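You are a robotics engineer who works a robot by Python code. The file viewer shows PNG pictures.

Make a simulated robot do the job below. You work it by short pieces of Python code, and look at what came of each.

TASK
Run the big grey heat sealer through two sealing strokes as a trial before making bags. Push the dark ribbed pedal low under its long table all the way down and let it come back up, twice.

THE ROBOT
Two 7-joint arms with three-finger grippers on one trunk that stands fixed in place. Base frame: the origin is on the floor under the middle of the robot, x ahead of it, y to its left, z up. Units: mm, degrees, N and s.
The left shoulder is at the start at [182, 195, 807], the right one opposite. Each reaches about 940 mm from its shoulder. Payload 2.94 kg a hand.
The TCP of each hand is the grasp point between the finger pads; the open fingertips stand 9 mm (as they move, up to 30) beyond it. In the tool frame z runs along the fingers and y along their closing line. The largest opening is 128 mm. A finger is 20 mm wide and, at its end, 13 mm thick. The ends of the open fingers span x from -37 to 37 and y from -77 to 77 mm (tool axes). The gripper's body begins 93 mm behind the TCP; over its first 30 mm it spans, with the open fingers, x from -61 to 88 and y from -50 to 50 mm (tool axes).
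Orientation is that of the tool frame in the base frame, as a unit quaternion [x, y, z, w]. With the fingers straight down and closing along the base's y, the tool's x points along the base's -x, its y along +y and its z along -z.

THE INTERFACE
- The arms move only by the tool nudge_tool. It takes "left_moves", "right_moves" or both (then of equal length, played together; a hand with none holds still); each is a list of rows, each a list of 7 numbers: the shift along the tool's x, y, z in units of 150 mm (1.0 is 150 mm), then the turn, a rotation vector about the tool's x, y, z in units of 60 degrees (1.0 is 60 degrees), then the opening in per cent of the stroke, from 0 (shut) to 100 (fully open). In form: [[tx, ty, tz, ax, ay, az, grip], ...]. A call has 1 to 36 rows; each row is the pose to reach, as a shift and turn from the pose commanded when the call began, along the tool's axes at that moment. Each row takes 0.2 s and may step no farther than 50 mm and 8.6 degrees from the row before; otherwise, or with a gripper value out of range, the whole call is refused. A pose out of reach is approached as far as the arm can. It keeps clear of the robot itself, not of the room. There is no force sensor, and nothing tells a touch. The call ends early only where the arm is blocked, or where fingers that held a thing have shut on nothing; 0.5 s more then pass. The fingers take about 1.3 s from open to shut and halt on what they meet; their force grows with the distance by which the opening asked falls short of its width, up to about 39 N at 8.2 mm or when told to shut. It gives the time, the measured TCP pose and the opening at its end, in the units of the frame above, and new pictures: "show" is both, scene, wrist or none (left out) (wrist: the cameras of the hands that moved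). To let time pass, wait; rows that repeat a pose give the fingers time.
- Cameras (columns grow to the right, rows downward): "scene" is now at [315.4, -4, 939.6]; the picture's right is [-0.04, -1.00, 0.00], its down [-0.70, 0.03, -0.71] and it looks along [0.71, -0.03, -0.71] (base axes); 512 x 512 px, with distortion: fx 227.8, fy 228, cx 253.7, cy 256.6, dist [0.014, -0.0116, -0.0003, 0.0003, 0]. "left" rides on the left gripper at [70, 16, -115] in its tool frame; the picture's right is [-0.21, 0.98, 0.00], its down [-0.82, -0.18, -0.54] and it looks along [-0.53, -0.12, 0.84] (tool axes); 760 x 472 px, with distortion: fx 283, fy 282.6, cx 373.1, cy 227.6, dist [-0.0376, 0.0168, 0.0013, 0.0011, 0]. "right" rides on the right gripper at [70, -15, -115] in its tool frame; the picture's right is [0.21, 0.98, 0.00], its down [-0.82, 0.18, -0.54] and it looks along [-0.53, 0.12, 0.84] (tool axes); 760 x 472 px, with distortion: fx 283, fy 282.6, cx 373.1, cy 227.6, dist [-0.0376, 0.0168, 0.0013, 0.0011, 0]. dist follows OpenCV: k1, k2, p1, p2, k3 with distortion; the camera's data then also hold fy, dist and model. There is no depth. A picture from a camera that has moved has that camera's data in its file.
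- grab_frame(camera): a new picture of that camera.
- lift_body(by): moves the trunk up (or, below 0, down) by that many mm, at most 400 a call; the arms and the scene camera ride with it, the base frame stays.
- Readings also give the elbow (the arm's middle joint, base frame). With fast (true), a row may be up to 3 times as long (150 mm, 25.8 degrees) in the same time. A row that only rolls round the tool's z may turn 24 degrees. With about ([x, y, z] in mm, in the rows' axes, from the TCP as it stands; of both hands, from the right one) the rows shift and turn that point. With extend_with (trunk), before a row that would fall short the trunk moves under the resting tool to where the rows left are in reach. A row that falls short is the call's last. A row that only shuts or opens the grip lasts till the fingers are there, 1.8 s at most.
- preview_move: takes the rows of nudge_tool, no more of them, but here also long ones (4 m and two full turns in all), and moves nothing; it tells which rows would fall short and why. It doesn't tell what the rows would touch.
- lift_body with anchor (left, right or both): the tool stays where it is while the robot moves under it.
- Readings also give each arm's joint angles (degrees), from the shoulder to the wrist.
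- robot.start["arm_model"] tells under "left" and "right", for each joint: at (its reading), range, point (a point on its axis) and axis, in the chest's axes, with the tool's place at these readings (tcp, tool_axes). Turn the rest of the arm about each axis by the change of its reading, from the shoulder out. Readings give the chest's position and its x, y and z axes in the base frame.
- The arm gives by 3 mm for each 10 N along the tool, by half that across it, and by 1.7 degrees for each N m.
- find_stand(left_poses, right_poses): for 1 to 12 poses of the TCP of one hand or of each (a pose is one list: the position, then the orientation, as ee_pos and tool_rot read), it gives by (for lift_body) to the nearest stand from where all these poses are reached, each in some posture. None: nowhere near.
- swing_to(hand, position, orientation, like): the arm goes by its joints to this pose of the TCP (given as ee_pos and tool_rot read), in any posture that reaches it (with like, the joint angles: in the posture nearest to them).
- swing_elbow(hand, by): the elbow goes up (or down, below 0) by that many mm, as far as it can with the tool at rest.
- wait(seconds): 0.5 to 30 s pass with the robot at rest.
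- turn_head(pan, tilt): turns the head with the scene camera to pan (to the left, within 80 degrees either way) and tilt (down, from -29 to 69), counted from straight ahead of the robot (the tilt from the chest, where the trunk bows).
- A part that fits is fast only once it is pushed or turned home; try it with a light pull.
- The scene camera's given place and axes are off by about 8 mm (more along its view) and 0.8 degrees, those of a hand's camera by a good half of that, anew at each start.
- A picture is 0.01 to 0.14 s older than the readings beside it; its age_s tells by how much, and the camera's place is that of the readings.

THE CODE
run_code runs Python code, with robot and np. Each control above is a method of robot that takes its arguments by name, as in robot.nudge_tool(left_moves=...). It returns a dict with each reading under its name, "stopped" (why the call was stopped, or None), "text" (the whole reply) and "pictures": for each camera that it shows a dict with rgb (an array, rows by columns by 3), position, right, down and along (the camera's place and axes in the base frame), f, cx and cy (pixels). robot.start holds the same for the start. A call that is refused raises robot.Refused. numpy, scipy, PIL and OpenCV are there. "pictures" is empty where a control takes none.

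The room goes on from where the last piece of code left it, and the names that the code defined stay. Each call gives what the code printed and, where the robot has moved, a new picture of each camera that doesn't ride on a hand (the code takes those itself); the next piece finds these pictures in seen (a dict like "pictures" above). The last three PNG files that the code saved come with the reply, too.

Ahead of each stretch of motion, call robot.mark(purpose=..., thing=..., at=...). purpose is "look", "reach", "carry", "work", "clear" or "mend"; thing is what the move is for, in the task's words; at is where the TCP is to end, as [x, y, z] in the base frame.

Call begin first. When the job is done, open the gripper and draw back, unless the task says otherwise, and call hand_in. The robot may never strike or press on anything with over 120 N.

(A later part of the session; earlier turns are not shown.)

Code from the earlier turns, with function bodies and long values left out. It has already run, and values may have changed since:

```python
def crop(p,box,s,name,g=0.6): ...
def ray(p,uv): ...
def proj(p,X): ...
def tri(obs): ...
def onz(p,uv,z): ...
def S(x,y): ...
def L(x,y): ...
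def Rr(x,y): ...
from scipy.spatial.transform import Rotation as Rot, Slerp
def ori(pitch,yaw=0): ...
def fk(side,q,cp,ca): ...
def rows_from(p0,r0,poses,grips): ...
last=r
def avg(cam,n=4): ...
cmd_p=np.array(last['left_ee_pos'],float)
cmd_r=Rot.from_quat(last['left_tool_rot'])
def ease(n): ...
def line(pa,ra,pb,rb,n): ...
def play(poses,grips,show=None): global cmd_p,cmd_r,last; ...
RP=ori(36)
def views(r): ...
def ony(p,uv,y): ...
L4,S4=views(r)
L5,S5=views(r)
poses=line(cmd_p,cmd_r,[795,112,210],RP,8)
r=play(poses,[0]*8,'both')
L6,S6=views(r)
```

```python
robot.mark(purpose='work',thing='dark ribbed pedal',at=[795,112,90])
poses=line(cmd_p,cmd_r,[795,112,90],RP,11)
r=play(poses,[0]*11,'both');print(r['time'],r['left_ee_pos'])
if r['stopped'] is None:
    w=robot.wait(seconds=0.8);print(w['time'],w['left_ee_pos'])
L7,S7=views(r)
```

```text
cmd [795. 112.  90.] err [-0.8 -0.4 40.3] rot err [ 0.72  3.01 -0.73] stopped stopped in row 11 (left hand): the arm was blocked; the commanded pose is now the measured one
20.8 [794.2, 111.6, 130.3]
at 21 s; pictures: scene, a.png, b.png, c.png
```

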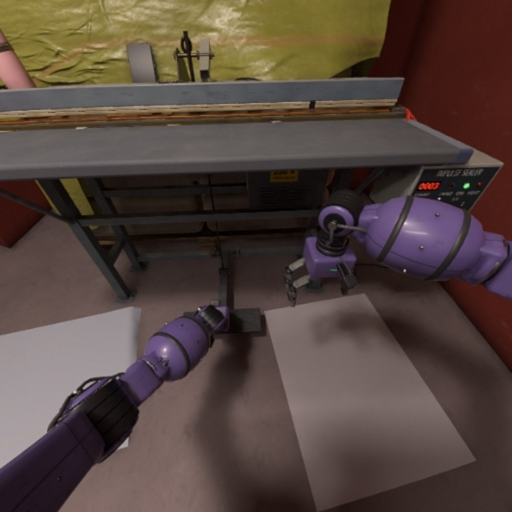

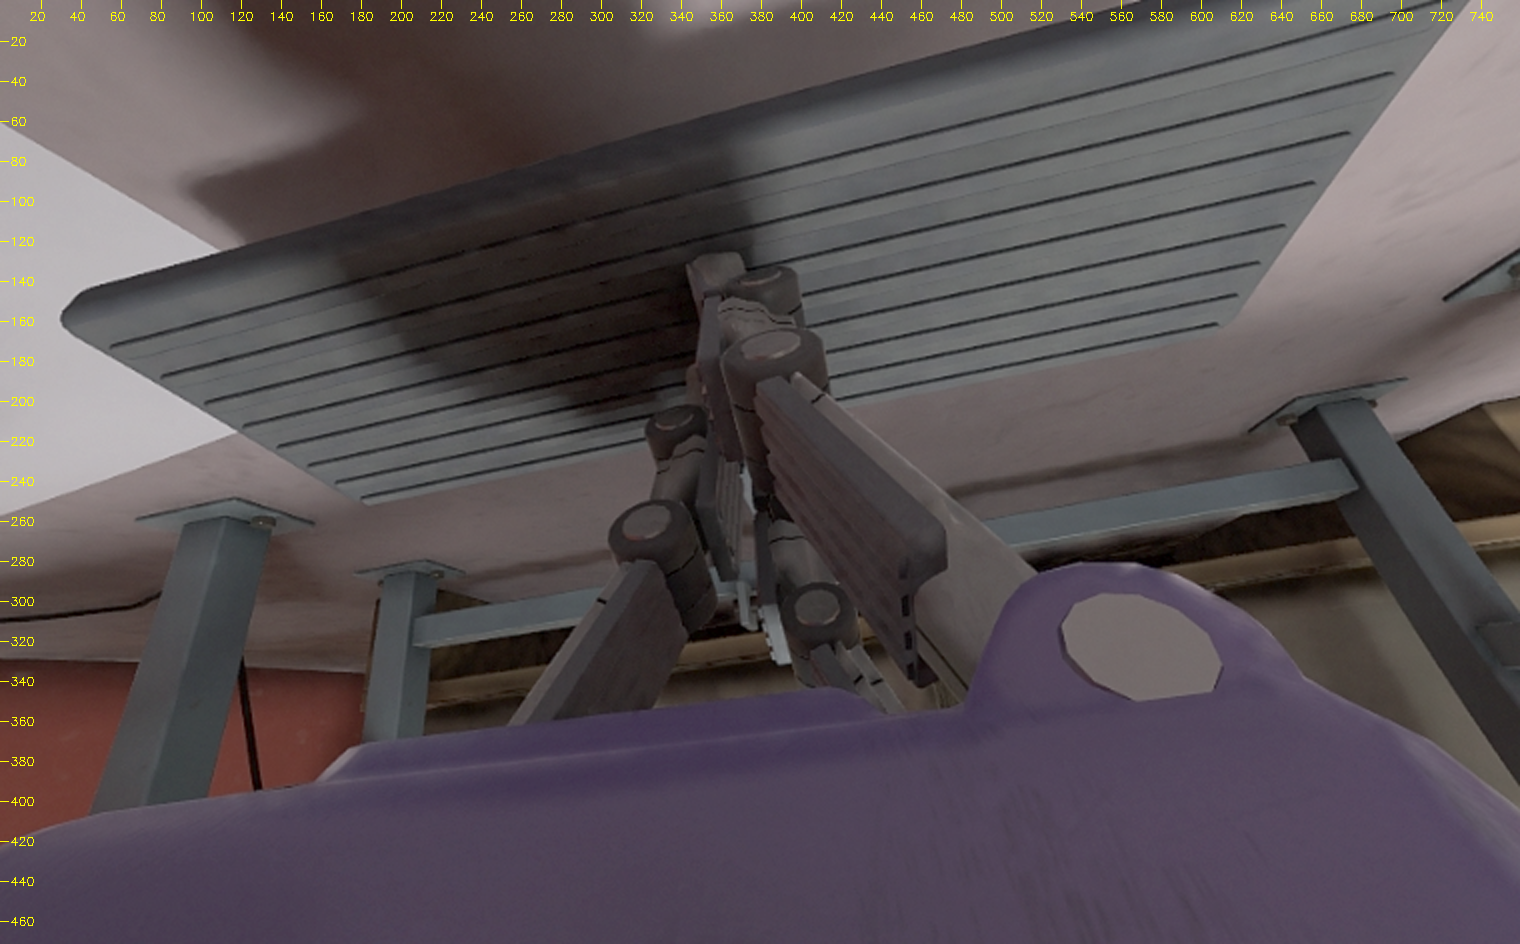

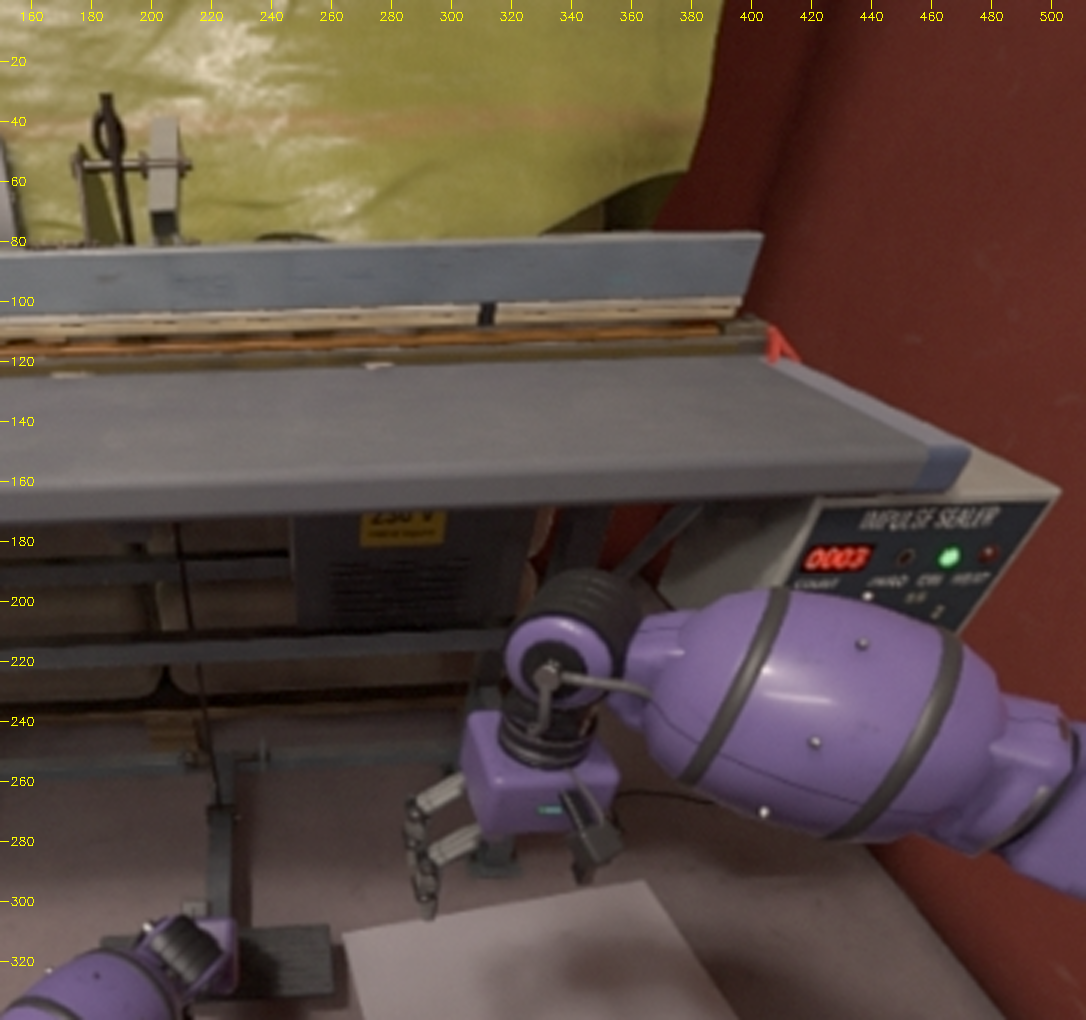

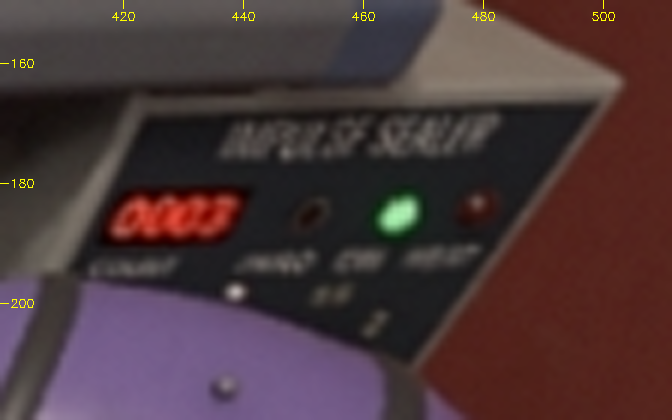

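```python
print(last['text'])
cmd_p=np.array(last['left_ee_pos'],float);cmd_r=Rot.from_quat(last['left_tool_rot'])
dz=[6,18,34,53,74,96,120,146,171,193,210,222,229,231]
u=[0,0,0,0,0,0,0.03,0.13,0.30,0.51,0.72,0.88,0.97,1]
poses=[(cmd_p+np.array([-150*a,70*a,z]),cmd_r) for a,z in zip(u,dz)]
grips=[0]*7+[20,40,60,80,100,100,100]
pv=robot.preview_move(left_moves=rows_from(cmd_p,cmd_r,poses,grips));print(pv['text'])
if 'fall short:' not in pv['text']:
    robot.mark(purpose='clear',thing='dark ribbed pedal',at=[float(v) for v in poses[-1][0].round()])
    r=play(poses,grips,'both');print(r['text'])
    L8,S8=views(r)
    print(np.c_[np.arange(84,96),S8['rgb'][84:96,352:362].mean(1).round()].astype(int).tolist())
```

```text
time: 20.8
left_ee_pos: [794.2, 111.6, 130.3]
left_tool_rot: [0.008, 0.959, 0.004, 0.284]
left_width: 0.0
left_joint angles: [77.2, 25.4, -36.7, 48.0, 10.5, -39.1, 45.2]
left_elbow: [400.8, 240.7, 488.0]
right_ee_pos: [660.2, -184.5, 444.0]
right_tool_rot: [0.0, 1.0, 0.0, 0.001]
right_width: 128.0
right_joint angles: [92.0, 68.1, -47.2, 104.5, -107.3, 91.8, -125.7]
right_elbow: [441.3, -439.1, 680.9]
left joints allow a turn about the tool's z of: [110.0, -210.0]
trunk travel left (down, up): [0.0, 547.0]
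chest position: [149.9, -0.6, 805.3]
chest axes: [[0.6775, 0.0004, -0.7355], [-0.0001, 1.0, 0.0005], [0.7355, -0.0003, 0.6775]]
head pan, tilt: [-2.5, 44.9]
stopped in row 11 (left hand): the arm was blocked; the commanded pose is now the measured one
every row is in reach
cmd [644.2 181.6 361.3] err [ -5.2   2.8 -20.1] rot err [-0.73 -1.08  0.02] stopped None
time: 24.1
left_ee_pos: [639.0, 184.4, 341.2]
left_tool_rot: [0.006, 0.956, -0.002, 0.293]
left_width: 128.1
left_joint angles: [51.3, 52.7, -25.2, 120.0, 16.2, -74.5, 53.2]
left_elbow: [278.7, 438.4, 525.0]
right_ee_pos: [662.7, -184.8, 442.5]
right_tool_rot: [0.0, 1.0, 0.0, 0.0]
right_width: 128.0
right_joint angles: [92.0, 68.1, -47.2, 104.5, -107.3, 91.8, -125.7]
right_elbow: [441.3, -439.1, 680.9]
left joints allow a turn about the tool's z of: [180.0, -120.0]
trunk travel left (down, up): [0.0, 547.0]
chest position: [152.2, -0.3, 804.9]
chest axes: [[0.6749, 0.0, -0.7379], [-0.0001, 1.0, 0.0], [0.7379, 0.0001, 0.6749]]
head pan, tilt: [-2.5, 44.9]
[[84, 137, 121, 106], [85, 131, 112, 92], [86, 118, 96, 71], [87, 141, 115, 84], [88, 151, 123, 88], [89, 147, 120, 86], [90, 122, 99, 72], [91, 78, 62, 45], [92, 67, 56, 48], [93, 56, 48, 44], [94, 40, 31, 27], [95, 23, 14, 9]]
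at 24 s; pictures: scene, a.png, b.png, c.png
```

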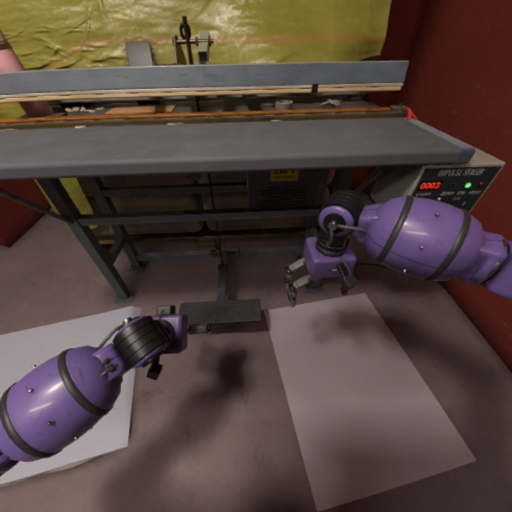

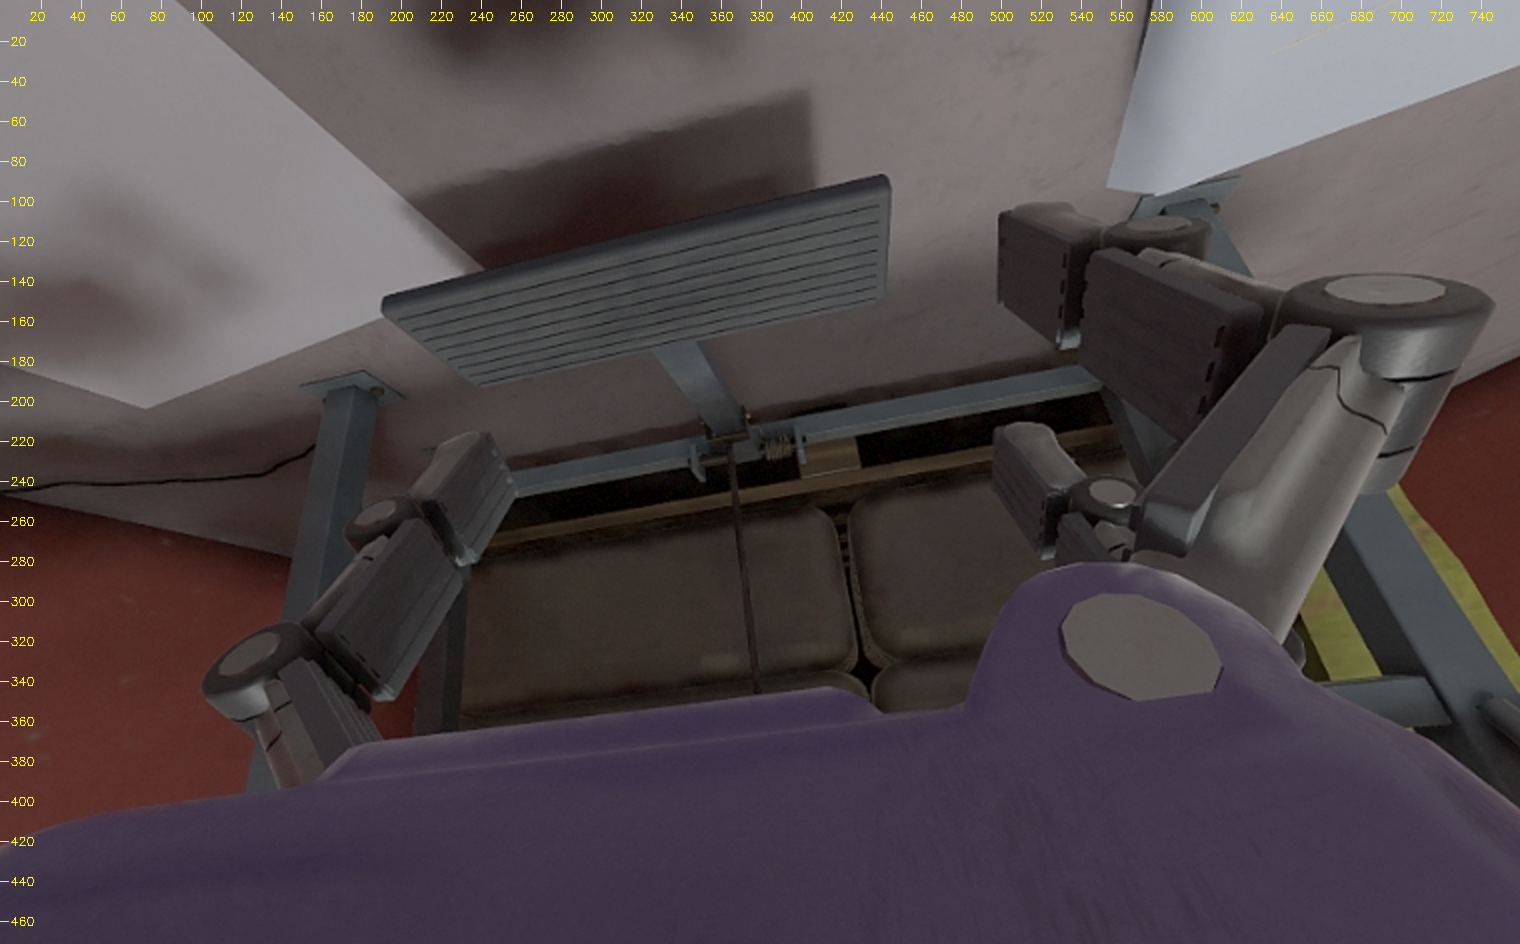

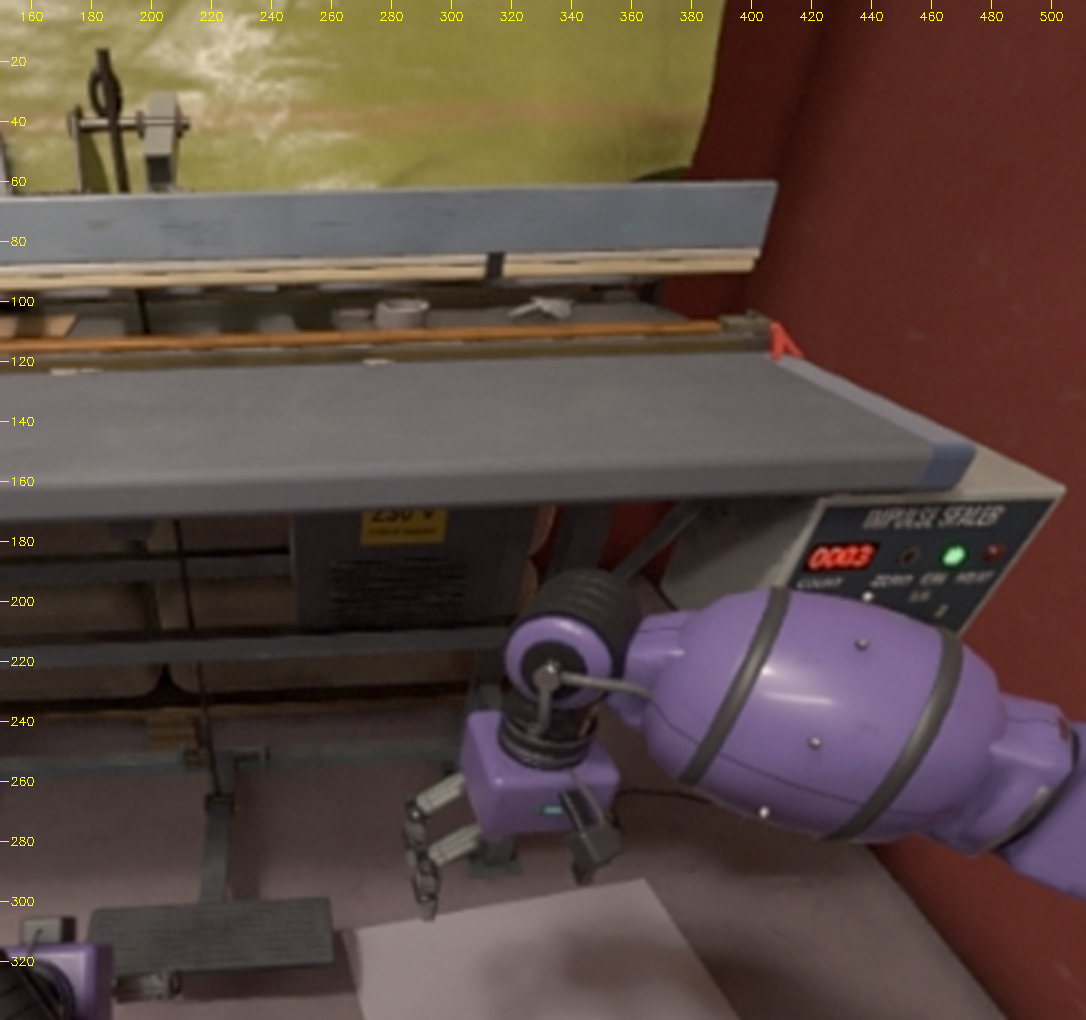

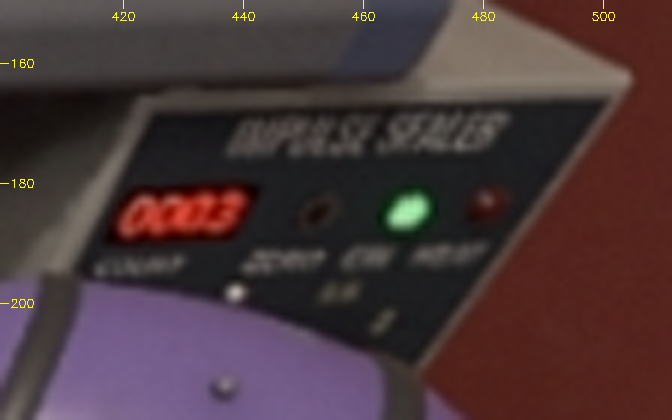

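Request:
hand_in()

```text
Handed in.
```

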